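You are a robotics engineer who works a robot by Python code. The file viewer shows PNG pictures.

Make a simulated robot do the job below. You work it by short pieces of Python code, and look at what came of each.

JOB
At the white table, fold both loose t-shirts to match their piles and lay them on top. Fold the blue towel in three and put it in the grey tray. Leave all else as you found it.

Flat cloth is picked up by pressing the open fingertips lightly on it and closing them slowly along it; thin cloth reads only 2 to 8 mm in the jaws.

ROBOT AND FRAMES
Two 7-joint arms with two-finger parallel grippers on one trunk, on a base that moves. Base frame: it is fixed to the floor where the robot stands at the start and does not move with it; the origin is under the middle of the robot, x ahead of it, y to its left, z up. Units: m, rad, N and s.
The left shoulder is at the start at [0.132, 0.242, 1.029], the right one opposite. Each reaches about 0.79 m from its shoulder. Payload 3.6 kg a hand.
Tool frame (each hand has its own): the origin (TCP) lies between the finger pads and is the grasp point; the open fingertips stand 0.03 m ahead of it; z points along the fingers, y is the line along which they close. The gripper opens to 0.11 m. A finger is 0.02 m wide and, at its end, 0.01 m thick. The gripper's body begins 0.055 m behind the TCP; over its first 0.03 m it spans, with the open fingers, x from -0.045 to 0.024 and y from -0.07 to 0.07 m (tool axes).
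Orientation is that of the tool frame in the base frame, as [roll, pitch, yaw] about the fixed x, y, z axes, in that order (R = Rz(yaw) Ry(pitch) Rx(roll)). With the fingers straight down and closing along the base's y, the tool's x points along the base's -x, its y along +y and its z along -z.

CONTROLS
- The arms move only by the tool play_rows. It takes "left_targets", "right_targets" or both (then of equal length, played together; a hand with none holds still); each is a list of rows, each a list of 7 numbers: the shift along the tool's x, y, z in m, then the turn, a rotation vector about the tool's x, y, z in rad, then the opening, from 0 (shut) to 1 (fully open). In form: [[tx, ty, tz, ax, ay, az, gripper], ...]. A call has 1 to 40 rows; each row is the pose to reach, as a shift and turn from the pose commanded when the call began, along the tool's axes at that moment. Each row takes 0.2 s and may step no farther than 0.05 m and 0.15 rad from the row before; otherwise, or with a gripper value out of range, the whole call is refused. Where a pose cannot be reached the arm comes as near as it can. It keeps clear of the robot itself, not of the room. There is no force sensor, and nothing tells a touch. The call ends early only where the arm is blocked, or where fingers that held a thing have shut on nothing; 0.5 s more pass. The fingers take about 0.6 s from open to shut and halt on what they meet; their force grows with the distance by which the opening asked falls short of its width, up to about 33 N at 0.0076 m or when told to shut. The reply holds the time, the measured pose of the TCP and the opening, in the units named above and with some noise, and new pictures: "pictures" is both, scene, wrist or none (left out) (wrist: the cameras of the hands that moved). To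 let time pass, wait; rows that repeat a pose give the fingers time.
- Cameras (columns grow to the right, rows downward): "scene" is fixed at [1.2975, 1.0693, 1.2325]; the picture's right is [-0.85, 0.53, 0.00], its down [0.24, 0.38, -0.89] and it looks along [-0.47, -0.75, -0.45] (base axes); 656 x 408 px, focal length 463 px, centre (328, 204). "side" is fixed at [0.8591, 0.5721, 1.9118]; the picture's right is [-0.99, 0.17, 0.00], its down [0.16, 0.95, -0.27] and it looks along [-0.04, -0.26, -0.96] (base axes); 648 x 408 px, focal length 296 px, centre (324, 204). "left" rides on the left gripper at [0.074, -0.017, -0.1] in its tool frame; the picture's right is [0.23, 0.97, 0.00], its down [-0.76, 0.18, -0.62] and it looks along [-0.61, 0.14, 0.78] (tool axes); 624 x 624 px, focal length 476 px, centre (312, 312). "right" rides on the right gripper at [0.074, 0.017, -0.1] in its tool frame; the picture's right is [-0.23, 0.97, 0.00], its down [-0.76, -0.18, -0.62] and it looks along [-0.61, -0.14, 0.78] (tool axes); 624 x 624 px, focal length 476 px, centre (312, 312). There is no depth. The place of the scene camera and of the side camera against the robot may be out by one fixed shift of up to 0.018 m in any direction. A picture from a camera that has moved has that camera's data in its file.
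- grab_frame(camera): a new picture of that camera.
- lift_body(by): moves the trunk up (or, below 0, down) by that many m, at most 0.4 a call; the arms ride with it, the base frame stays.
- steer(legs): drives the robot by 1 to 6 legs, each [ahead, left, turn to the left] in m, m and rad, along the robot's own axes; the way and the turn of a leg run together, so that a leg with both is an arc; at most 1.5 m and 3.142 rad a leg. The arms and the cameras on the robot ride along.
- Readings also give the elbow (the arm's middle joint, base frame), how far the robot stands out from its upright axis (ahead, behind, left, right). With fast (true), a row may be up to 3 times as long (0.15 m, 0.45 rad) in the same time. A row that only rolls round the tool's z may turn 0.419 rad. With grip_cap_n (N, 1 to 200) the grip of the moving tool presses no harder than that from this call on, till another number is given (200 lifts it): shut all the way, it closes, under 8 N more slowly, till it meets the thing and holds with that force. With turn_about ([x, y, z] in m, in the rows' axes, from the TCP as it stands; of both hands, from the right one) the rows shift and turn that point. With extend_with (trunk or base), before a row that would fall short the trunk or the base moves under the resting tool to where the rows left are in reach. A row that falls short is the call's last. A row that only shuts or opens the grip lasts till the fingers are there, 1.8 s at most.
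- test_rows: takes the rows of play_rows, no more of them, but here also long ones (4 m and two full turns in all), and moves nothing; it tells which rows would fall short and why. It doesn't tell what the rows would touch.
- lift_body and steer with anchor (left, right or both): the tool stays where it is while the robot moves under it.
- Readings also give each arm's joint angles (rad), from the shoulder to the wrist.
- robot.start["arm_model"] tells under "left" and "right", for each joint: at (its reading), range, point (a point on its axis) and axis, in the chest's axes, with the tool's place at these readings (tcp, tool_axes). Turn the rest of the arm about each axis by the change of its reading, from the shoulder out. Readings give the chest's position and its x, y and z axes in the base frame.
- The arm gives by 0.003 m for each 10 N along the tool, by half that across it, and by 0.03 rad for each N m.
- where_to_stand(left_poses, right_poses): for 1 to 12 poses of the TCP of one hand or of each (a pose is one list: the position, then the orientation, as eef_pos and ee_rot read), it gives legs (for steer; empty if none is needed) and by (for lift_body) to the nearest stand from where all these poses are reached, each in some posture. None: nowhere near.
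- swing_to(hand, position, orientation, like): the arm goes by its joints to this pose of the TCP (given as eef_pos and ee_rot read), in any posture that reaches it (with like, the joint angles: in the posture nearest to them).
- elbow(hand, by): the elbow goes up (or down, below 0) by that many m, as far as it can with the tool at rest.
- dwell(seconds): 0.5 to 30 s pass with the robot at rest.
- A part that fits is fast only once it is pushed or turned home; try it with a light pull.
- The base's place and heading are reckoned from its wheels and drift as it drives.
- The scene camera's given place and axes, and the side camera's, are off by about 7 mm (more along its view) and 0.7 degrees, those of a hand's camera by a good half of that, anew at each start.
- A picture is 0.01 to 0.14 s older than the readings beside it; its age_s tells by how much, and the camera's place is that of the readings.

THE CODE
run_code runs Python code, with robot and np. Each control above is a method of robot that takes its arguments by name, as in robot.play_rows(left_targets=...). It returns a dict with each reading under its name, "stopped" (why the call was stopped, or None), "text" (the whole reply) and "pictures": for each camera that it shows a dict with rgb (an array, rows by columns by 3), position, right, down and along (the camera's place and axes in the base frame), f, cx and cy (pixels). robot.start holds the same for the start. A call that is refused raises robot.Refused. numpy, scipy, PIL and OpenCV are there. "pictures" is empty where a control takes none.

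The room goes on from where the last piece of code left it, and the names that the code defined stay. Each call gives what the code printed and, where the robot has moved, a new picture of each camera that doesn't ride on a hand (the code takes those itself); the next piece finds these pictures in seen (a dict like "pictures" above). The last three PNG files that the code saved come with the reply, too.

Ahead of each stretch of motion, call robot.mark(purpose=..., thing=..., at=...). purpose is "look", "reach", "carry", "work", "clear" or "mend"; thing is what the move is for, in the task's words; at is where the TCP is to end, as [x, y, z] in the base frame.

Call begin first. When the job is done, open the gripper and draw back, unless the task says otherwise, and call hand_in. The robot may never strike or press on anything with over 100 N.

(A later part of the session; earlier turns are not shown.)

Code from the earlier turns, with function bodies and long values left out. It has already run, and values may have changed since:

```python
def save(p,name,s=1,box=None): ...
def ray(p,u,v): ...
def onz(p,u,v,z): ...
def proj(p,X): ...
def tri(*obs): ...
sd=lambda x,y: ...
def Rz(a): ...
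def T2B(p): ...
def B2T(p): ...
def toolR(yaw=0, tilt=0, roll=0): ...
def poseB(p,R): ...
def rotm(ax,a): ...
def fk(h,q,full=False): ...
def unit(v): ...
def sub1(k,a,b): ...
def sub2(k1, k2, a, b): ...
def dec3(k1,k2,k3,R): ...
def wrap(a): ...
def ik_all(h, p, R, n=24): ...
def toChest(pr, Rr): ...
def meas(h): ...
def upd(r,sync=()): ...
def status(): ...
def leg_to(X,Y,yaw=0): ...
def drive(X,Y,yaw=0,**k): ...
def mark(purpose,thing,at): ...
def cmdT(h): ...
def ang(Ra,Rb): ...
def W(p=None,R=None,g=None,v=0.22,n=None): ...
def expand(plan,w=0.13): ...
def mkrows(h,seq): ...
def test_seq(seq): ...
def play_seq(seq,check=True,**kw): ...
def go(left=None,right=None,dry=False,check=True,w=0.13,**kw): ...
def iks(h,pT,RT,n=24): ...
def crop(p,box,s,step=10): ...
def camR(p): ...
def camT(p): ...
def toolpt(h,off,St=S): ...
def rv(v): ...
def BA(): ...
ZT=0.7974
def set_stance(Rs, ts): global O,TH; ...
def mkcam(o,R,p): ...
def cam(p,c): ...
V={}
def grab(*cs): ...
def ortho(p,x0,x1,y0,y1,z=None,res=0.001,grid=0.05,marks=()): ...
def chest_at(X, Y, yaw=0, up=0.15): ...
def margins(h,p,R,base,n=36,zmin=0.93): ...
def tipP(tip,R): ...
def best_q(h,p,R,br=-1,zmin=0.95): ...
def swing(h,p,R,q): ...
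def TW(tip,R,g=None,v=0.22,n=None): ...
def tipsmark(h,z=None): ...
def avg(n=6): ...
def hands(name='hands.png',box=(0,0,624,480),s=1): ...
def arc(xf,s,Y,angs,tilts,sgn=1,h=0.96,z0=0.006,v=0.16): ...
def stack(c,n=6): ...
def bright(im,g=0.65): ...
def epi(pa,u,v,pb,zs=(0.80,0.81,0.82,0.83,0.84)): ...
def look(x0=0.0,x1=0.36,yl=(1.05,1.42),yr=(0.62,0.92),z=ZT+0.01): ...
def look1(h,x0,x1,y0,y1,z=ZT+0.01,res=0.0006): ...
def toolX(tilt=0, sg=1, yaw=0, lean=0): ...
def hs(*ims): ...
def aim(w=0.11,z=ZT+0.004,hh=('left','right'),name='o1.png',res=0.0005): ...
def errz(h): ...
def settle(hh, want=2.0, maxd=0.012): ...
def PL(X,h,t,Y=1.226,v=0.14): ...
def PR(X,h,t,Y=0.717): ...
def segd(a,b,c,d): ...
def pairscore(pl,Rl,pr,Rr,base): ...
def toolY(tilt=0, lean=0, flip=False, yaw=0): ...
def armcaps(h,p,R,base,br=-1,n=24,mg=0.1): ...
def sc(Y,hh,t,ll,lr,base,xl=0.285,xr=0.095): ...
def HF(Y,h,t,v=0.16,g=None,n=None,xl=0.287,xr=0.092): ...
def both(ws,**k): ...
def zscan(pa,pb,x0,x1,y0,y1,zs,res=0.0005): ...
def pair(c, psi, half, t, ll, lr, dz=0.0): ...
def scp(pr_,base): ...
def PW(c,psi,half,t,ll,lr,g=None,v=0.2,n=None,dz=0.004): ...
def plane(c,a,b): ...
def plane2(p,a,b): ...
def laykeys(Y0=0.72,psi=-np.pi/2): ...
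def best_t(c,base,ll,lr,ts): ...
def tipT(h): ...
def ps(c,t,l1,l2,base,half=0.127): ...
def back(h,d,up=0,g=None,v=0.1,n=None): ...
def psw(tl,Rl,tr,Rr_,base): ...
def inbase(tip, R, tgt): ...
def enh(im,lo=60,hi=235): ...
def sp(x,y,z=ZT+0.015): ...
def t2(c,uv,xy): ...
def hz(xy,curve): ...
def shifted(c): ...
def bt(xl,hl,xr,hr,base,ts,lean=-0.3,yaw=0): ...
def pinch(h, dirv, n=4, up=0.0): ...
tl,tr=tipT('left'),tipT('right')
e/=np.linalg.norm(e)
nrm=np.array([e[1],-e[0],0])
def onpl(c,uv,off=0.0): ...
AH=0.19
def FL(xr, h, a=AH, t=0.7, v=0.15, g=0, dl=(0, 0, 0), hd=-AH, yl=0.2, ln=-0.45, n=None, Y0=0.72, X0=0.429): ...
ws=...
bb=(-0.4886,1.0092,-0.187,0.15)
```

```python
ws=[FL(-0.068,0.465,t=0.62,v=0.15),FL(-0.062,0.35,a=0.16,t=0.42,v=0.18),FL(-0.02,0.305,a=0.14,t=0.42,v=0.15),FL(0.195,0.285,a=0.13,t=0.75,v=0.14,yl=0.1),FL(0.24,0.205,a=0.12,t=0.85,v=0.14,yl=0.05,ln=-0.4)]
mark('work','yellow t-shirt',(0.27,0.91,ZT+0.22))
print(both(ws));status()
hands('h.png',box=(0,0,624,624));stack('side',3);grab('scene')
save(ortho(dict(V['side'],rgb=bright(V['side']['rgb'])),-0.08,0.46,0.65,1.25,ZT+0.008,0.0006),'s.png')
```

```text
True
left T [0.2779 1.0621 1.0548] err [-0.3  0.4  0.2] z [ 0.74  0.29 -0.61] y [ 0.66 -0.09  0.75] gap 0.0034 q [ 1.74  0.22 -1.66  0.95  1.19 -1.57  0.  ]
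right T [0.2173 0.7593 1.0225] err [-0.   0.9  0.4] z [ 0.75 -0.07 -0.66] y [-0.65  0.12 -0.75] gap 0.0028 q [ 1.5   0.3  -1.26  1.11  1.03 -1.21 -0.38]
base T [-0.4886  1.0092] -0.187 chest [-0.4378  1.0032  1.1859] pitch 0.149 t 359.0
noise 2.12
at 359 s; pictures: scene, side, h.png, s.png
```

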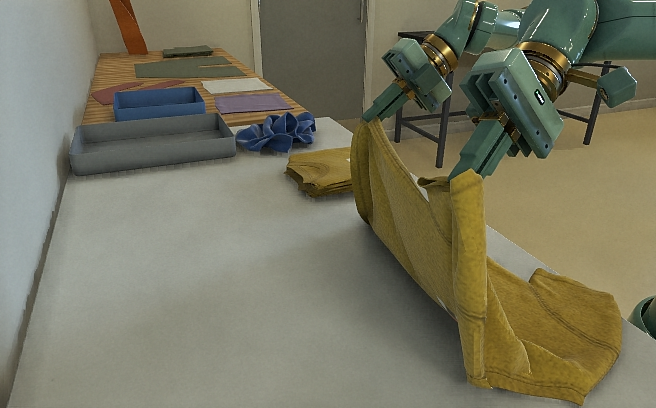

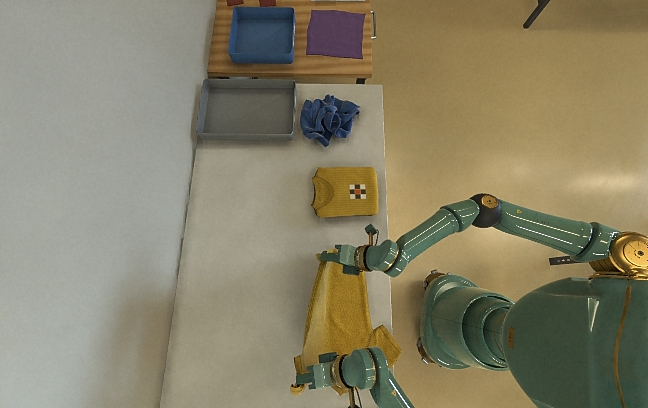

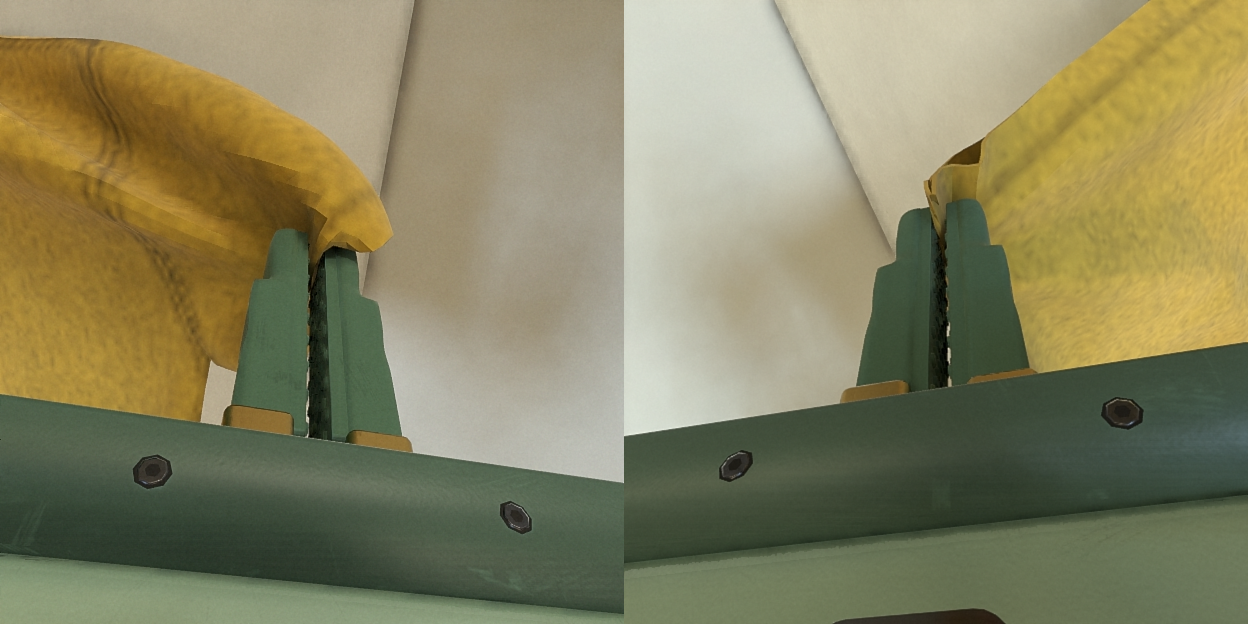

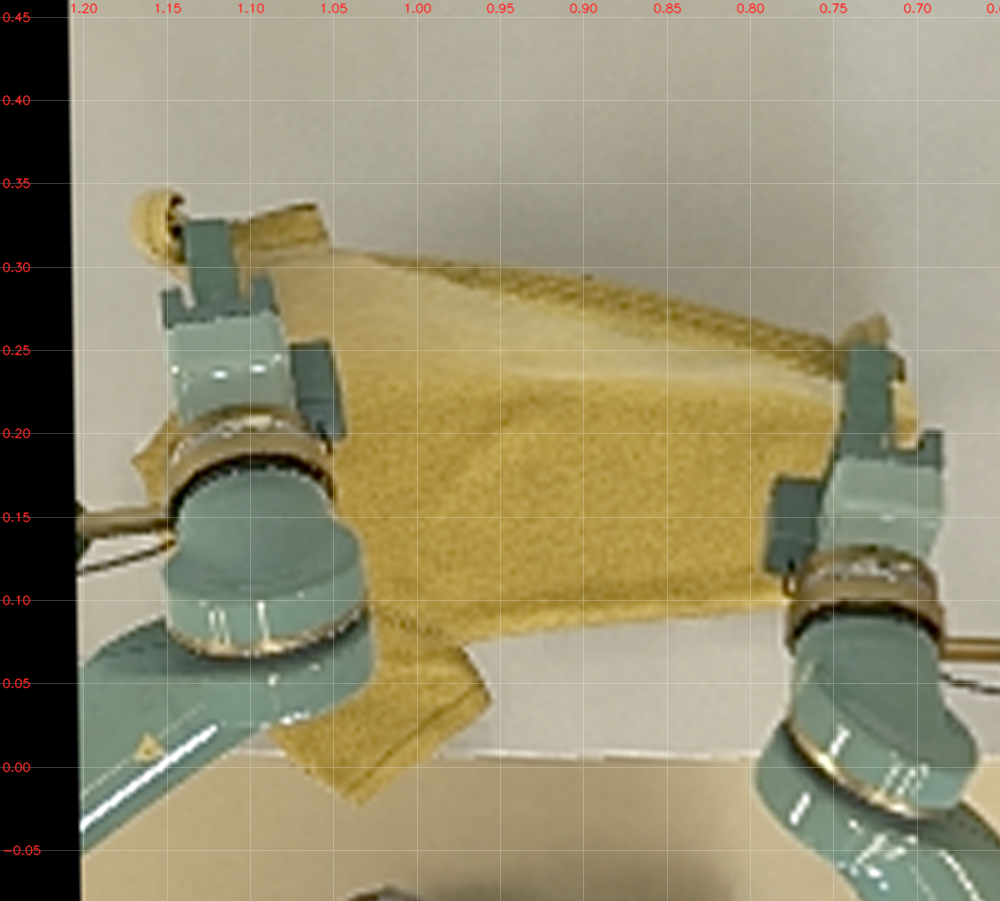

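```python
cl_,cr_=cmdT('left'),cmdT('right')
def FP(xr,hr,xl,hl,t,tl=None,yl=0.0,ln=-0.3,v=0.14,g=0,n=None,Yr=0.715,Yl=1.029):
    return TW([xl,Yl,ZT+hl+0.003],toolX(t if tl is None else tl,-1,yl,ln),g,v,n),TW([xr,Yr,ZT+hr],toolX(t,1),g,v,n)
ws=[FP(0.335,0.125,0.405,0.15,0.7,Yr=0.735,Yl=1.047,yl=-0.15,ln=-0.35),FP(0.425,0.035,0.497,0.04,0.55,yl=-0.3,ln=-0.15)]
for bb in[(-0.265,0.90,-0.12,0.15),(-0.265,0.90,-0.05,0.15),(-0.28,0.9,-0.12,0.15)]:
    print(bb,np.round(pairscore(cl_[0],cl_[1],cr_[0],cr_[1],bb),3),[np.round(pairscore(l['p'],l['R'],r['p'],r['R'],bb)[0],3) for l,r in ws])
for l,r in ws: print(np.linalg.norm(l['p']+0.03*l['R'][:,2]-r['p']-0.03*r['R'][:,2]).round(3))
```

```text
(-0.265, 0.9, -0.12, 0.15) [0.064 0.134 0.167 0.11  0.337 0.319] [np.float64(0.157), np.float64(0.123)]
(-0.265, 0.9, -0.05, 0.15) [0.05  0.134 0.115 0.111 0.373 0.252] [np.float64(0.144), np.float64(0.098)]
(-0.28, 0.9, -0.12, 0.15) [0.075 0.134 0.12  0.124 0.393 0.375] [np.float64(0.157), np.float64(0.107)]
0.321
0.322
at 359 s; pictures: none, as the robot has not moved
```

```python
mark('work','yellow t-shirt',(0.46,0.87,ZT+0.04))
r=drive(-0.27,0.90,-0.12,anchor='both');print(r['stopped']);print(tipT('left'),tipT('right'))
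print(both(ws));status()
hands('h.png',box=(0,0,624,624));stack('side',4);grab('scene')
save(ortho(dict(V['side'],rgb=bright(V['side']['rgb'])),-0.04,0.56,0.62,1.22,ZT+0.008,0.0006),'s.png')
```

```text
None
[0.3003 1.0704 1.0368] [0.2404 0.7564 1.0031]
True
left T [0.4809 1.0293 0.8655] err [-0.  -0.  -0.2] z [ 0.54 -0.01 -0.84] y [ 0.81 -0.26  0.52] gap 0.0034 q [ 1.45  0.31 -1.6   0.76  1.34 -1.01 -0.78]
right T [0.4097 0.7157 0.8578] err [ 0.5  0.6 -0.2] z [ 0.52 -0.   -0.85] y [-0.85  0.   -0.52] gap 0.0028 q [ 1.32  0.19 -1.33  0.9   1.14 -1.16 -0.57]
base T [-0.2725  0.902 ] -0.122 chest [-0.2183  0.8959  1.1856] pitch 0.15 t 368.5
noise 2.12
at 368 s; pictures: scene, side, h.png, s.png
```

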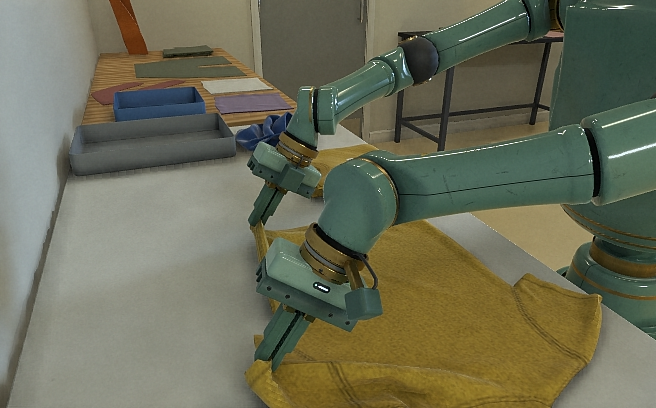

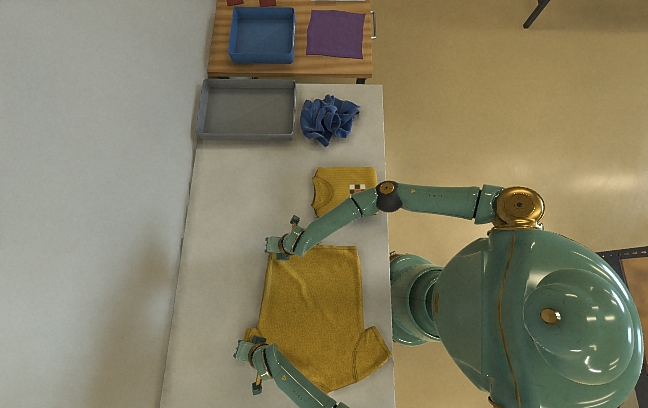

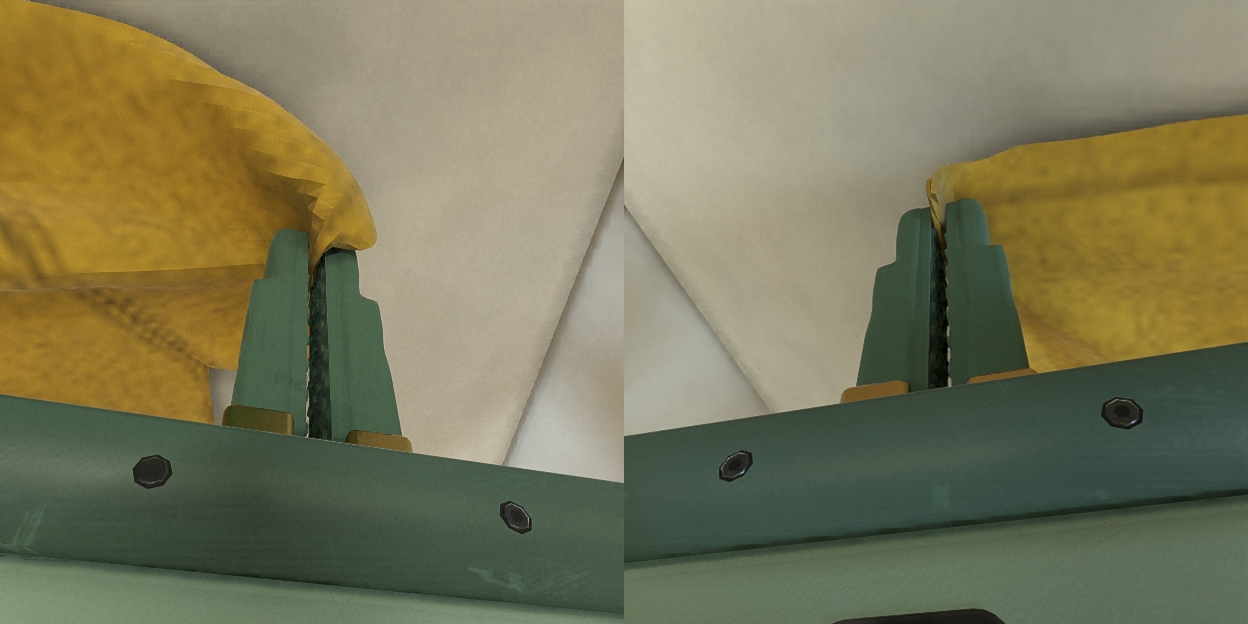

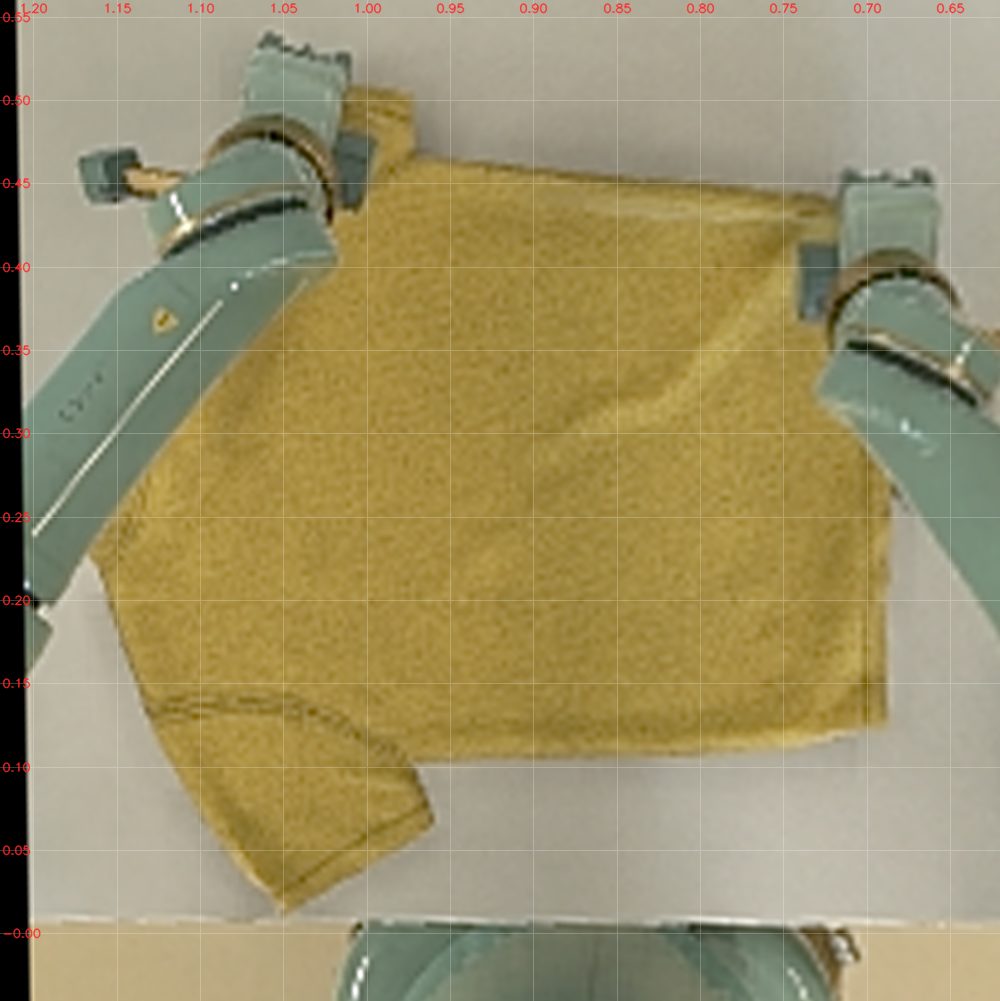

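```python
stack('scene',6);save(crop(dict(rgb=bright(V['scene']['rgb'],0.8)),(230,290,620,408),3.5,20),'c.png')
save(ortho(dict(V['scene'],rgb=bright(V['scene']['rgb'])),-0.04,0.56,0.62,1.22,ZT+0.008,0.0006),'s.png')
```

```text
noise 1.91
at 368 s; pictures: c.png, s.png
```

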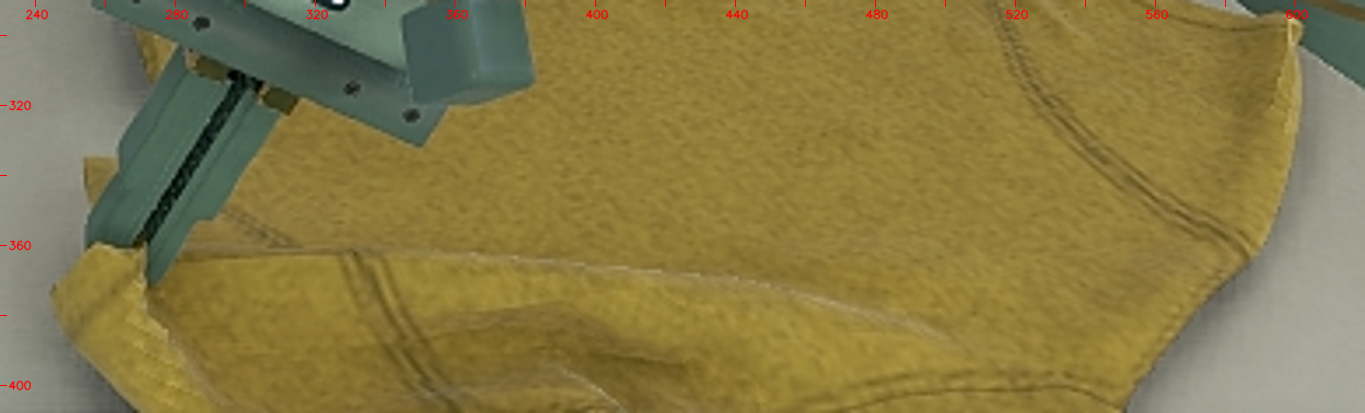

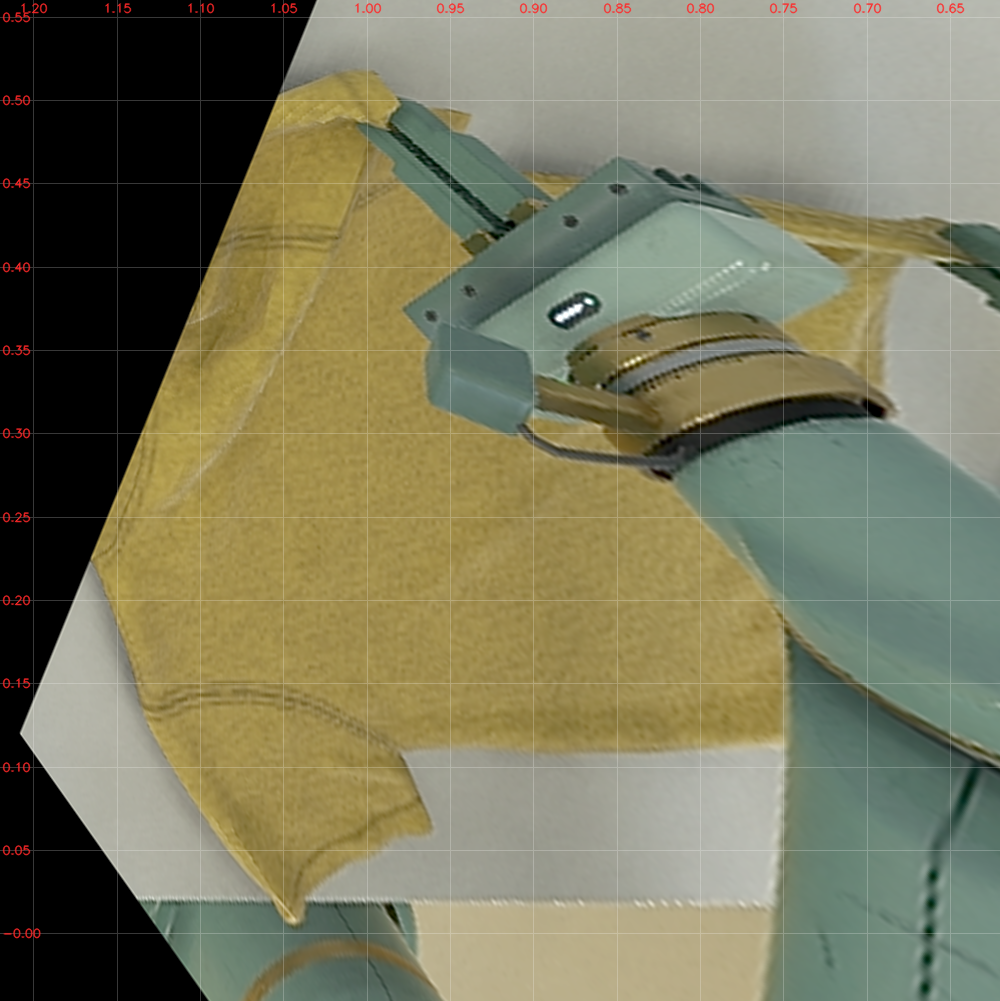

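```python
ws=[FP(0.408,0.045,0.445,0.092,0.42,yl=-0.2,ln=-0.3,v=0.12),FP(0.385,0.05,0.385,0.113,0.4,yl=0,ln=-0.38,v=0.12),FP(0.365,0.04,0.333,0.088,0.5,yl=0.18,ln=-0.3,v=0.12),FP(0.351,0.019,0.29,0.03,0.62,yl=0.3,ln=-0.15,v=0.1)]
for l,r in ws: print(np.linalg.norm(l['p']+0.03*l['R'][:,2]-r['p']-0.03*r['R'][:,2]).round(3))
mark('work','yellow t-shirt',(0.32,0.87,ZT+0.025))
print(both(ws));status()
hands('h.png',box=(0,0,624,624));stack('side',4);stack('scene',3)
save(ortho(dict(V['side'],rgb=bright(V['side']['rgb'])),-0.04,0.56,0.62,1.22,ZT+0.008,0.0006),'s.png')
save(crop(dict(rgb=bright(V['scene']['rgb'],0.8)),(250,170,620,408),3.2,20),'c.png')
```

```text
0.32
0.321
0.32
0.32
True
left T [0.2753 1.0198 0.8544] err [ 0.4  0.1 -0.1] z [ 0.5   0.31 -0.81] y [0.78 0.24 0.58] gap 0.0034 q [ 1.56  0.49 -1.94  1.76  1.33 -1.81  0.95]
right T [0.3336 0.715  0.8413] err [0.  0.  0.5] z [ 0.58  0.   -0.81] y [-0.81  0.   -0.58] gap 0.0028 q [ 1.2   0.43 -1.39  1.42  0.95 -1.26 -0.2 ]
base T [-0.2725  0.902 ] -0.122 chest [-0.2184  0.8959  1.1858] pitch 0.149 t 372.1
noise 2.12
noise 1.91
at 372 s; pictures: scene, side, h.png, s.png, c.png
```

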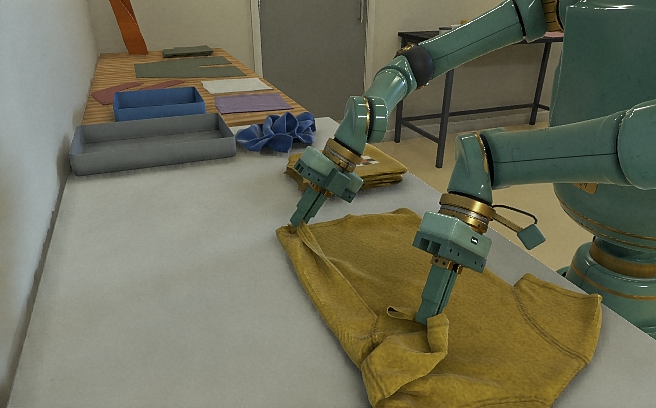

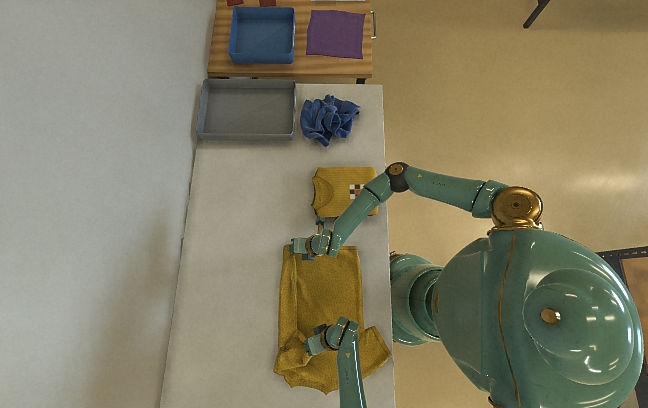

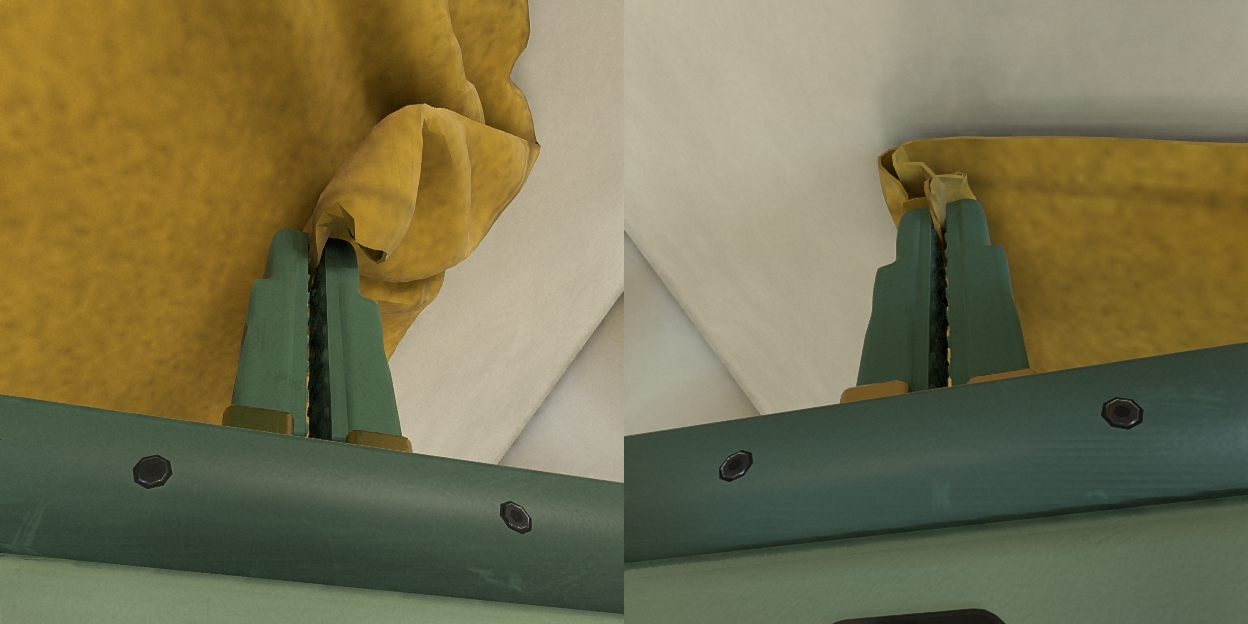

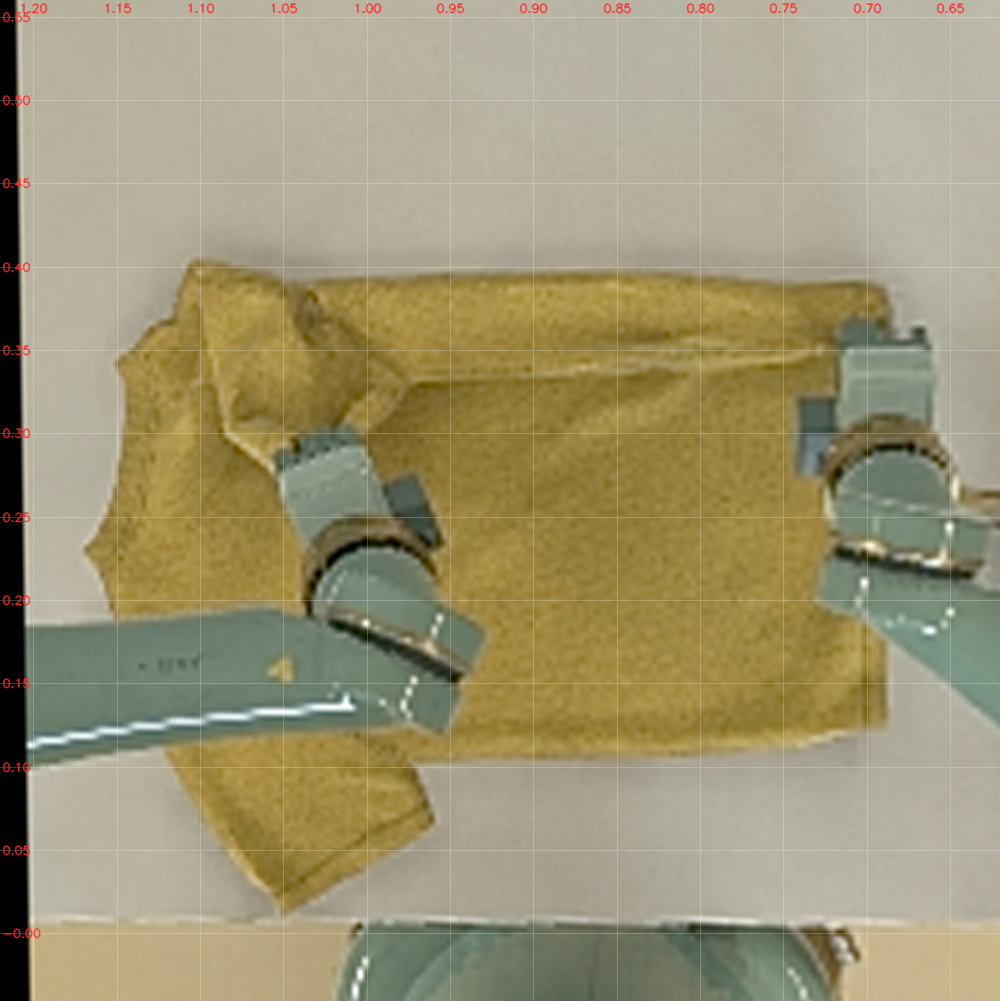

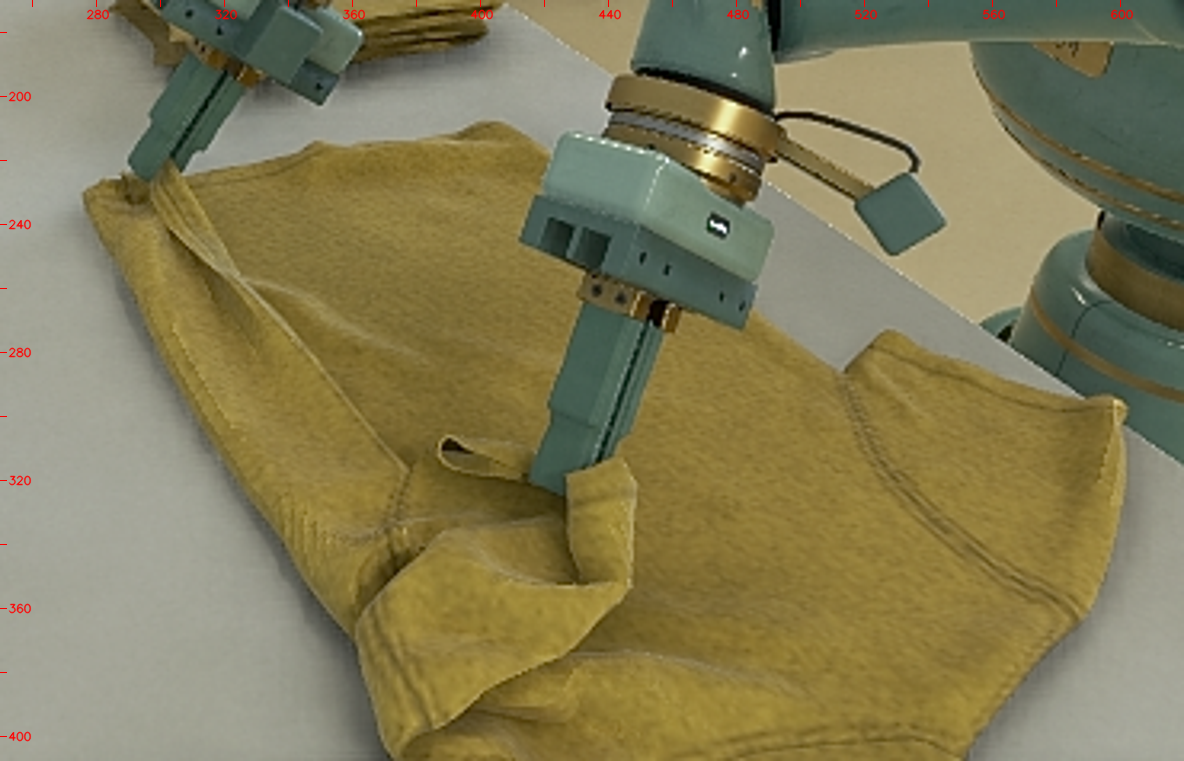

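```python
ws=[FP(0.335,0.018,0.258,0.04,0.6,yl=0.4,ln=-0.15,v=0.06,Yl=1.029,Yr=0.716)]
print(both(ws))
Rr=[TW([0.334,0.716,ZT+0.0175],toolX(0.55,1),0.22,n=2),TW([0.335,0.714,ZT+0.011],toolX(0.08,1),0.26,v=0.1),TW([0.282,0.712,ZT+0.0105],toolX(0.05,1),0.26,v=0.06),TW([0.265,0.705,ZT+0.06],toolX(0.1,1),0.3,v=0.15)]
mark('work','yellow t-shirt',(0.282,0.712,ZT+0.01))
print(go(right=Rr));status()
hands('h.png',box=(0,0,624,624));stack('side',4);stack('scene',3)
save(ortho(dict(V['side'],rgb=bright(V['side']['rgb'])),-0.04,0.56,0.62,1.22,ZT+0.008,0.0006),'s.png')
save(crop(dict(rgb=bright(V['scene']['rgb'],0.8)),(250,170,620,408),3.2,20),'c.png')
```

```text
True
True
left T [0.2453 1.0186 0.865 ] err [1.  0.1 0.1] z [ 0.46  0.35 -0.82] y [0.76 0.32 0.56] gap 0.0034 q [ 1.59  0.48 -1.95  1.85  1.48 -1.94  1.16]
right T [0.2619 0.7044 0.8871] err [-0.2 -0.5 -0.2] z [ 0.1  0.  -1. ] y [-1.  -0.  -0.1] gap 0.0337 q [ 1.36  0.46 -1.38  1.46  1.74 -1.81 -0.16]
base T [-0.2724  0.9021] -0.122 chest [-0.2184  0.896   1.1865] pitch 0.149 t 376.4
noise 2.12
noise 1.9
at 376 s; pictures: scene, side, h.png, s.png, c.png
```

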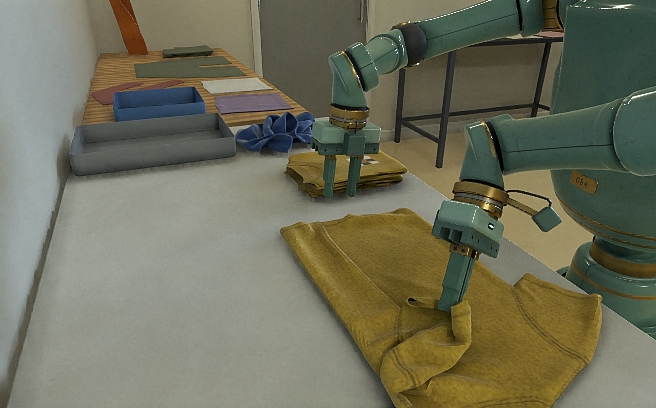

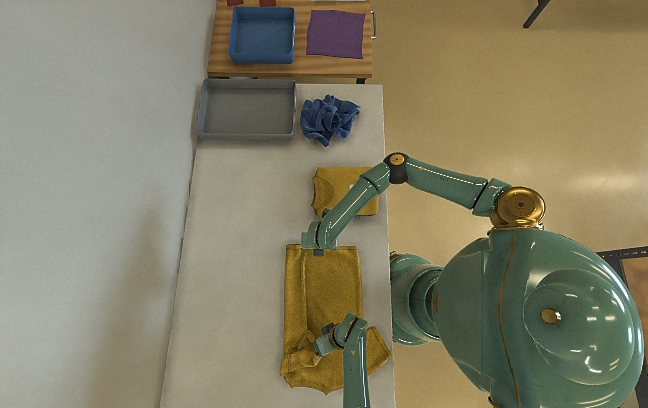

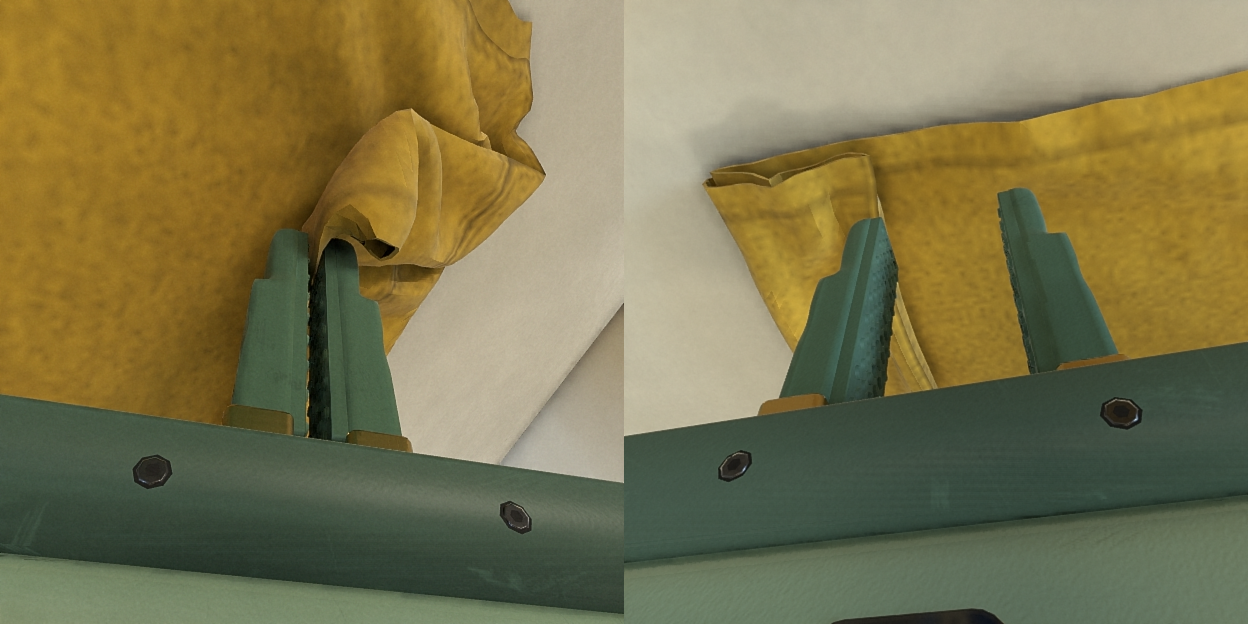

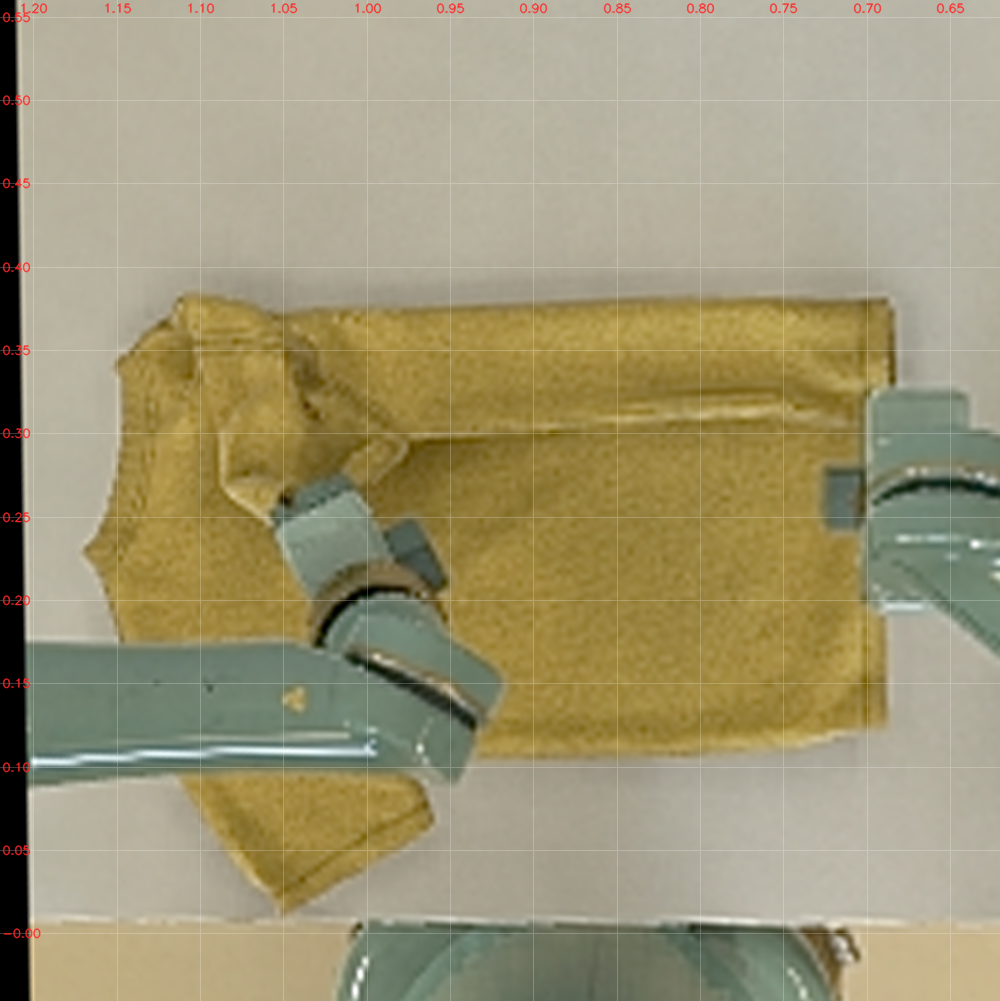

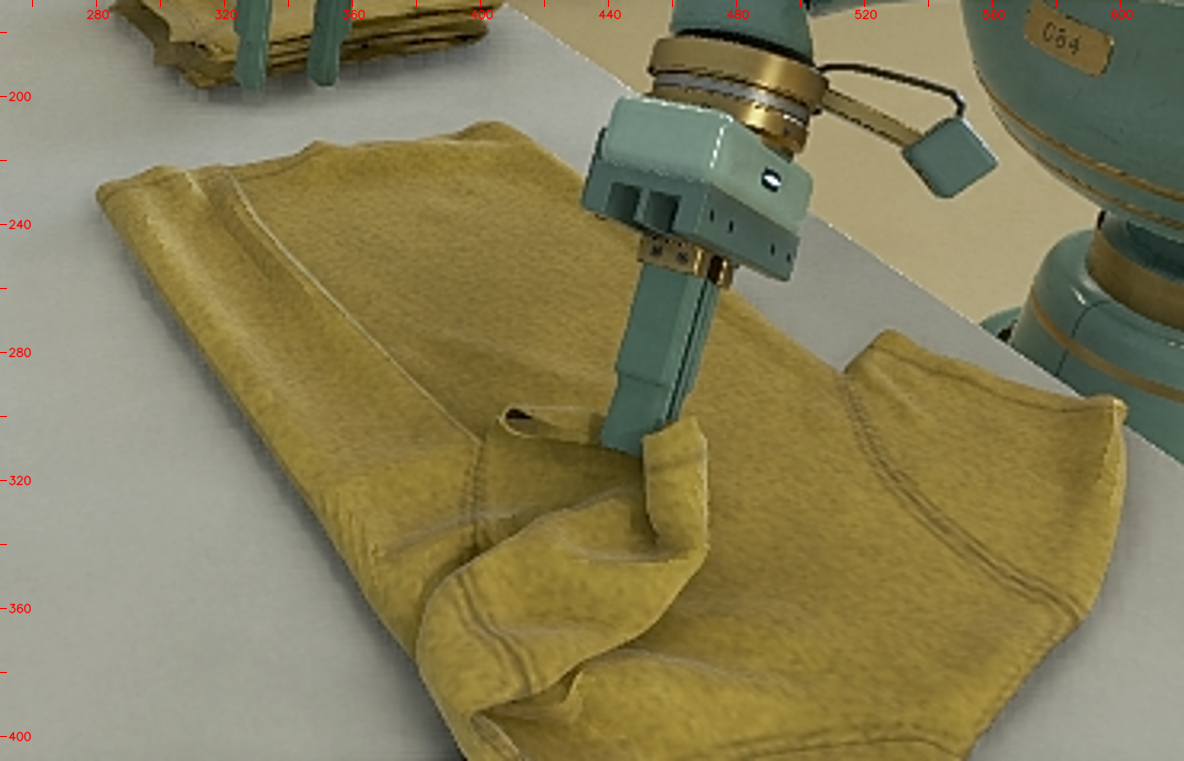

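```python
mark('reach','yellow t-shirt',(0.32,1.12,ZT+0.09))
L=[TW([0.262,1.029,ZT+0.028],toolX(0.55,-1,0.4,-0.1),0.0,v=0.1),TW([0.261,1.029,ZT+0.028],toolX(0.5,-1,0.4,-0.1),0.26,n=2),TW([0.24,1.022,ZT+0.075],toolX(0.4,-1,0.3,-0.05),0.3,v=0.14),TW([0.315,1.125,ZT+0.095],toolX(0.2,-1,0,0.1),0.3,v=0.18)]
print(go(left=L));status()
stack('left',4);stack('side',6);stack('scene',4)
save(bright(V['left']['rgb'][:470]),'l.png',1.8)
save(ortho(dict(V['side'],rgb=bright(V['side']['rgb'])),0.1,0.45,0.9,1.22,ZT+0.012,0.0004),'s.png')
save(crop(dict(rgb=bright(V['scene']['rgb'],0.8)),(330,270,560,408),5,10),'c.png')
```

```text
True
left T [0.3102 1.1285 0.9217] err [1.2 0.3 0. ] z [ 0.2  -0.1  -0.97] y [ 0.98 -0.    0.2 ] gap 0.0334 q [ 1.57  0.94 -1.61  1.66  1.79 -1.44 -0.3 ]
right T [0.2619 0.7045 0.8872] err [-0.2 -0.4 -0.1] z [ 0.1  0.  -1. ] y [-1.  -0.  -0.1] gap 0.0337 q [ 1.36  0.46 -1.38  1.46  1.74 -1.81 -0.16]
base T [-0.2725  0.902 ] -0.122 chest [-0.2185  0.8961  1.1865] pitch 0.149 t 378.7
noise 3.3
noise 2.12
noise 1.91
at 379 s; pictures: scene, side, l.png, s.png, c.png
```

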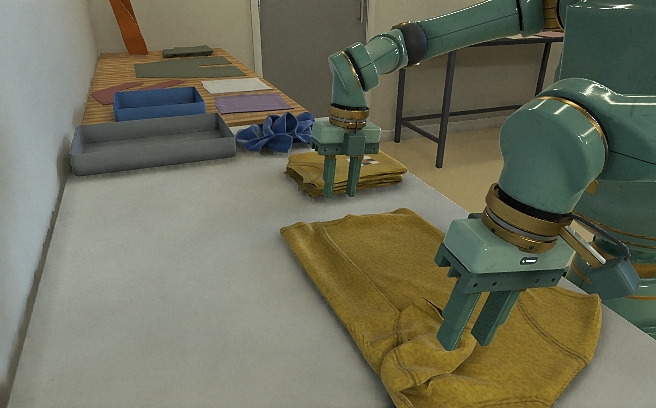

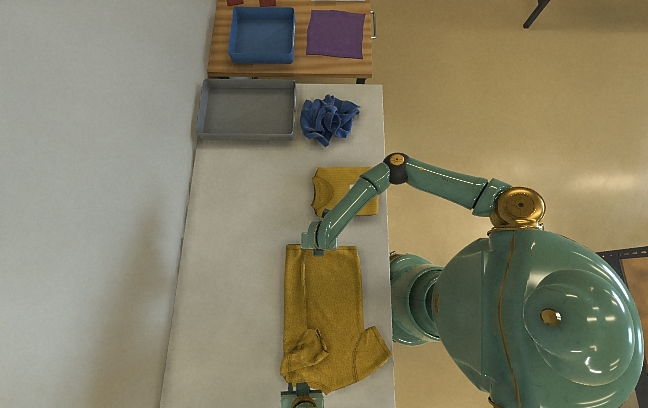

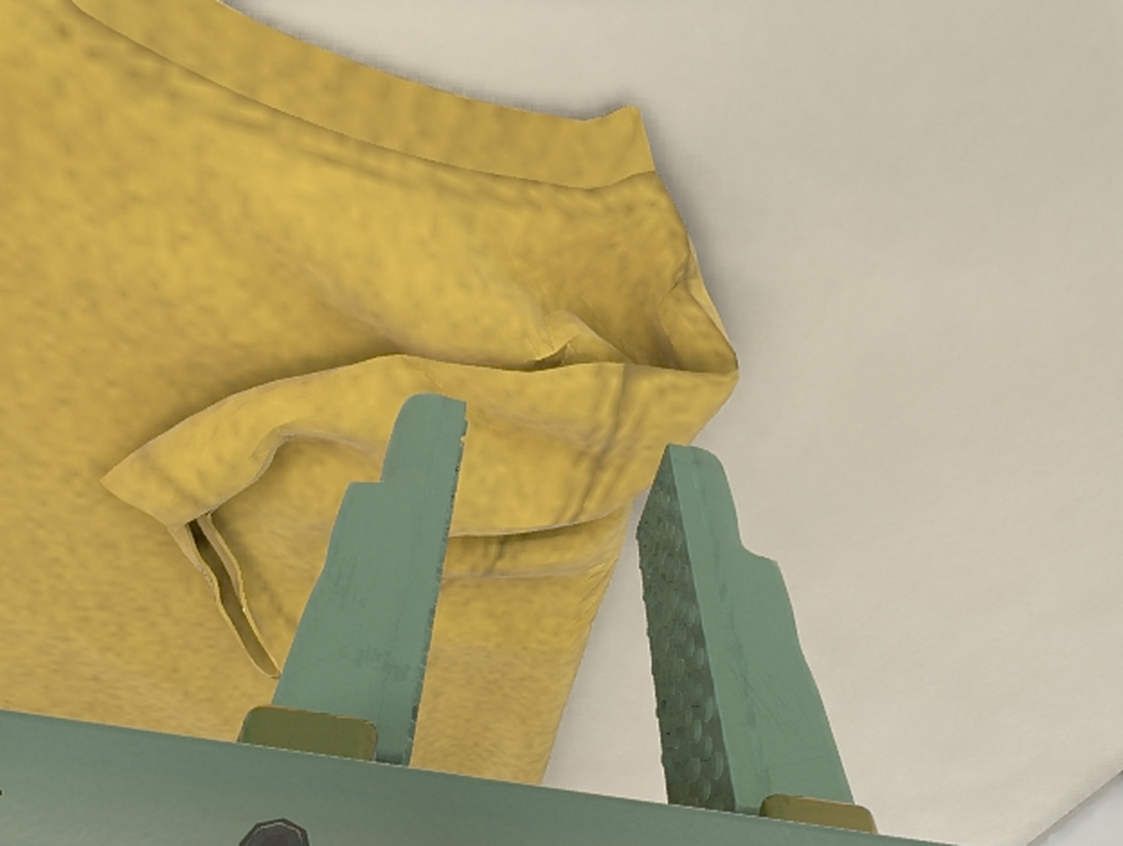

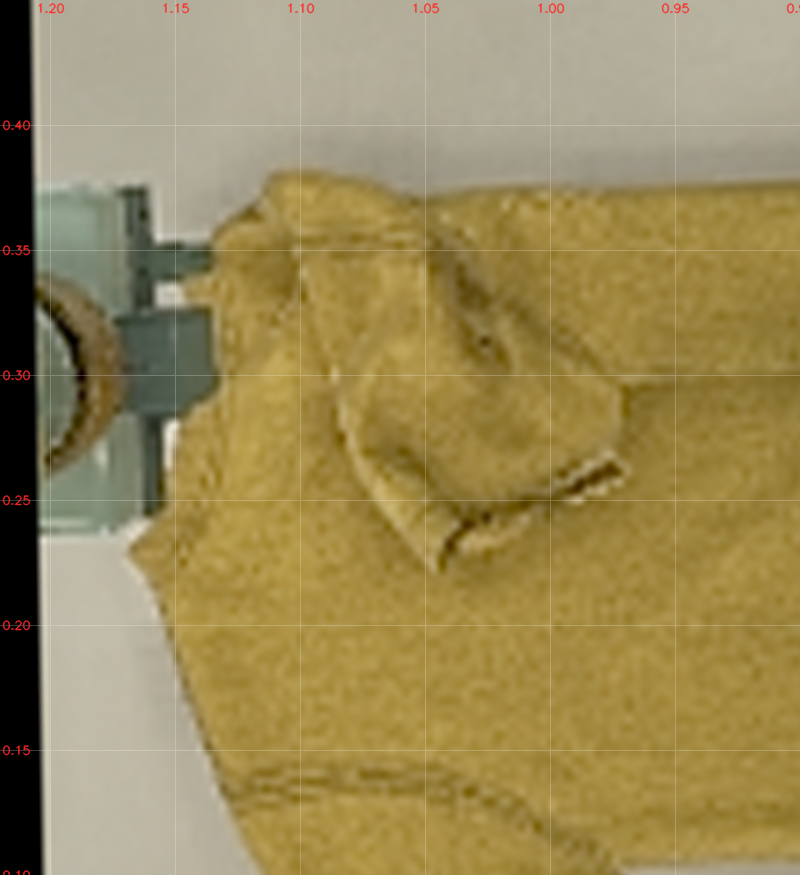

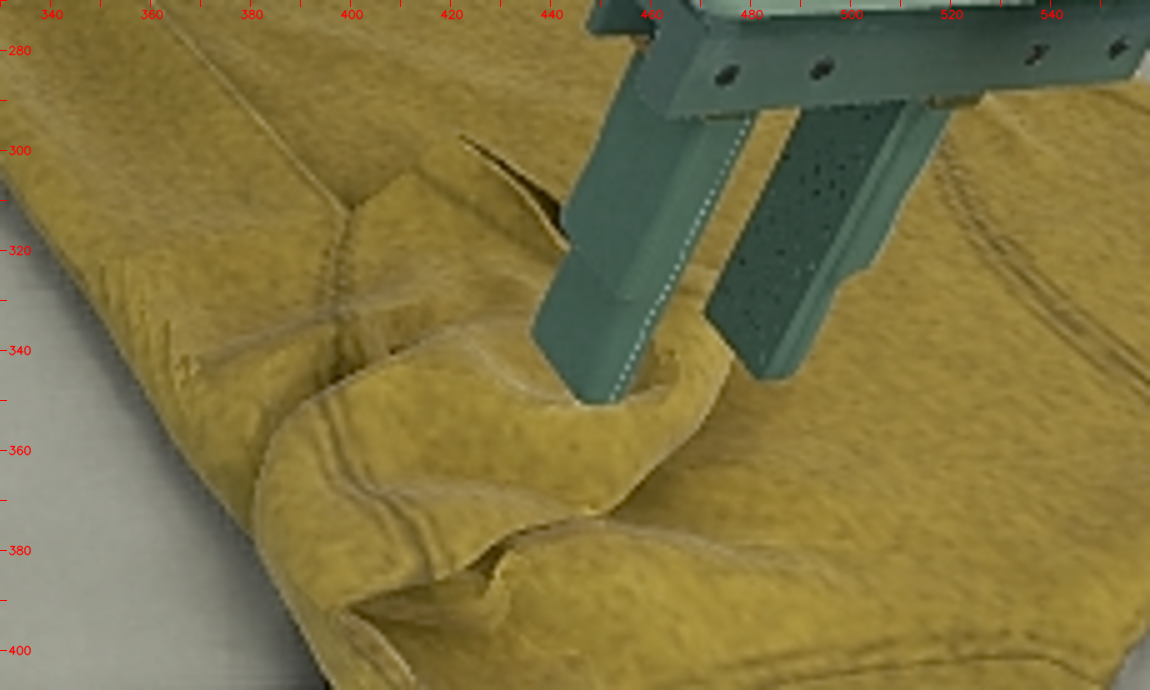

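```python
def shifted(c,dy=0.0,dx=0.0): 
    p=dict(V[c]);p['position']=np.array(p['position'])+[dx,dy,0];return p
for nm,a,b in[('shoulderpt',(348,202),(417,385)),('corner',(410,207),(396,392)),('kink',(222,197),(452,373)),('humptip',(316,172),(433,379))]:
    X,r=tri((V['left'],*a),(V['scene'],*b));print(nm,(X-[0,0,ZT]).round(4),r,proj(V['side'],X).round(1))
print('collar tip',onz(V['left'],354,58,ZT+0.005).round(3),'base',onz(V['left'],364,95,ZT+0.005).round(3))
print('side shoulderpt',sp(0.352,1.098,ZT+0.012),'corner',sp(0.378,1.112,ZT+0.012))
print(tri((V['left'],348,202),(V['side'],*sp(0.352,1.099,ZT+0.012))))
print(tri((V['left'],57,268),(V['side'],*sp(0.222,1.045,ZT+0.012))))
for F_ in(False,True):
  for t in(-0.7,-0.8):
    R=toolY(t,0.1,F_);print(F_,t,margins('left',tipP([0.35,1.08,ZT+0.02],R),R,(-0.2725,0.902,-0.122,0.15)))
```

```text
shoulderpt [0.3526 1.1034 0.0272] [0.0027, 0.0027] [288.3 373.3]
corner [0.3811 1.1075 0.0328] [0.0028, 0.0028] [279.1 375.1]
kink [0.2964 1.0903 0.0111] [0.0018, 0.0018] [306.1 367.7]
humptip [0.3348 1.1125 0.0309] [0.0082, 0.0082] [293.6 376.9]
collar tip [0.344 1.161 0.802] base [0.353 1.147 0.802]
side shoulderpt [289.105  370.1637] corner [280.9817 374.8056]
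(array([0.3539, 1.099 , 0.813 ]), [0.0025, 0.0025])
(array([0.2211, 1.0447, 0.8117]), [0.0009, 0.0009])
False -0.7 {-1: (np.float64(0.96), [1.9, -1.6, 0.7]), 1: (np.float64(0.35), [2.4, 2.3, 2.0])}
False -0.8 {-1: (np.float64(0.89), [1.9, -1.7, 0.6]), 1: (np.float64(0.37), [-0.7, 1.0, 2.6])}
True -0.7 {-1: (np.float64(0.59), [1.5, -2.1, -2.4]), 1: (np.float64(1.02), [-1.8, 1.4, -0.2])}
True -0.8 {-1: (np.float64(0.53), [1.6, -2.0, -2.5]), 1: (np.float64(0.95), [-1.7, 1.4, -0.3])}
at 379 s; pictures: none, as the robot has not moved
```

```python
Rs=toolY(-0.8,0.05)
mark('reach','yellow t-shirt',(0.348,1.082,ZT+0.03))
print(go(left=[TW([0.345,1.14,ZT+0.06],Rs,0.28,v=0.15),TW([0.348,1.118,ZT+0.034],Rs,0.28,v=0.08),TW([0.348,1.083,ZT+0.031],Rs,0.28,v=0.06)]));status()
stack('left',3);save(bright(V['left']['rgb'][:470]),'l.png',1.7)
grab('scene');save(crop(dict(rgb=bright(V['scene']['rgb'],0.8)),(330,270,560,408),5,10),'c.png')
```

```text
True
left T [0.3474 1.1048 0.8493] err [1.  0.1 0. ] z [ 0.05 -0.72 -0.7 ] y [ 0.    0.7  -0.72] gap 0.0304 q [ 1.18  0.77 -1.26  0.99  2.49 -1.3   0.39]
right T [0.262  0.7046 0.8873] err [-0.1 -0.3  0. ] z [ 0.1  0.  -1. ] y [-1.  -0.  -0.1] gap 0.0337 q [ 1.37  0.46 -1.38  1.46  1.75 -1.81 -0.16]
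base T [-0.2725  0.902 ] -0.122 chest [-0.2183  0.8962  1.1856] pitch 0.15 t 383.1
noise 2.4
at 383 s; pictures: scene, side, l.png, c.png
```

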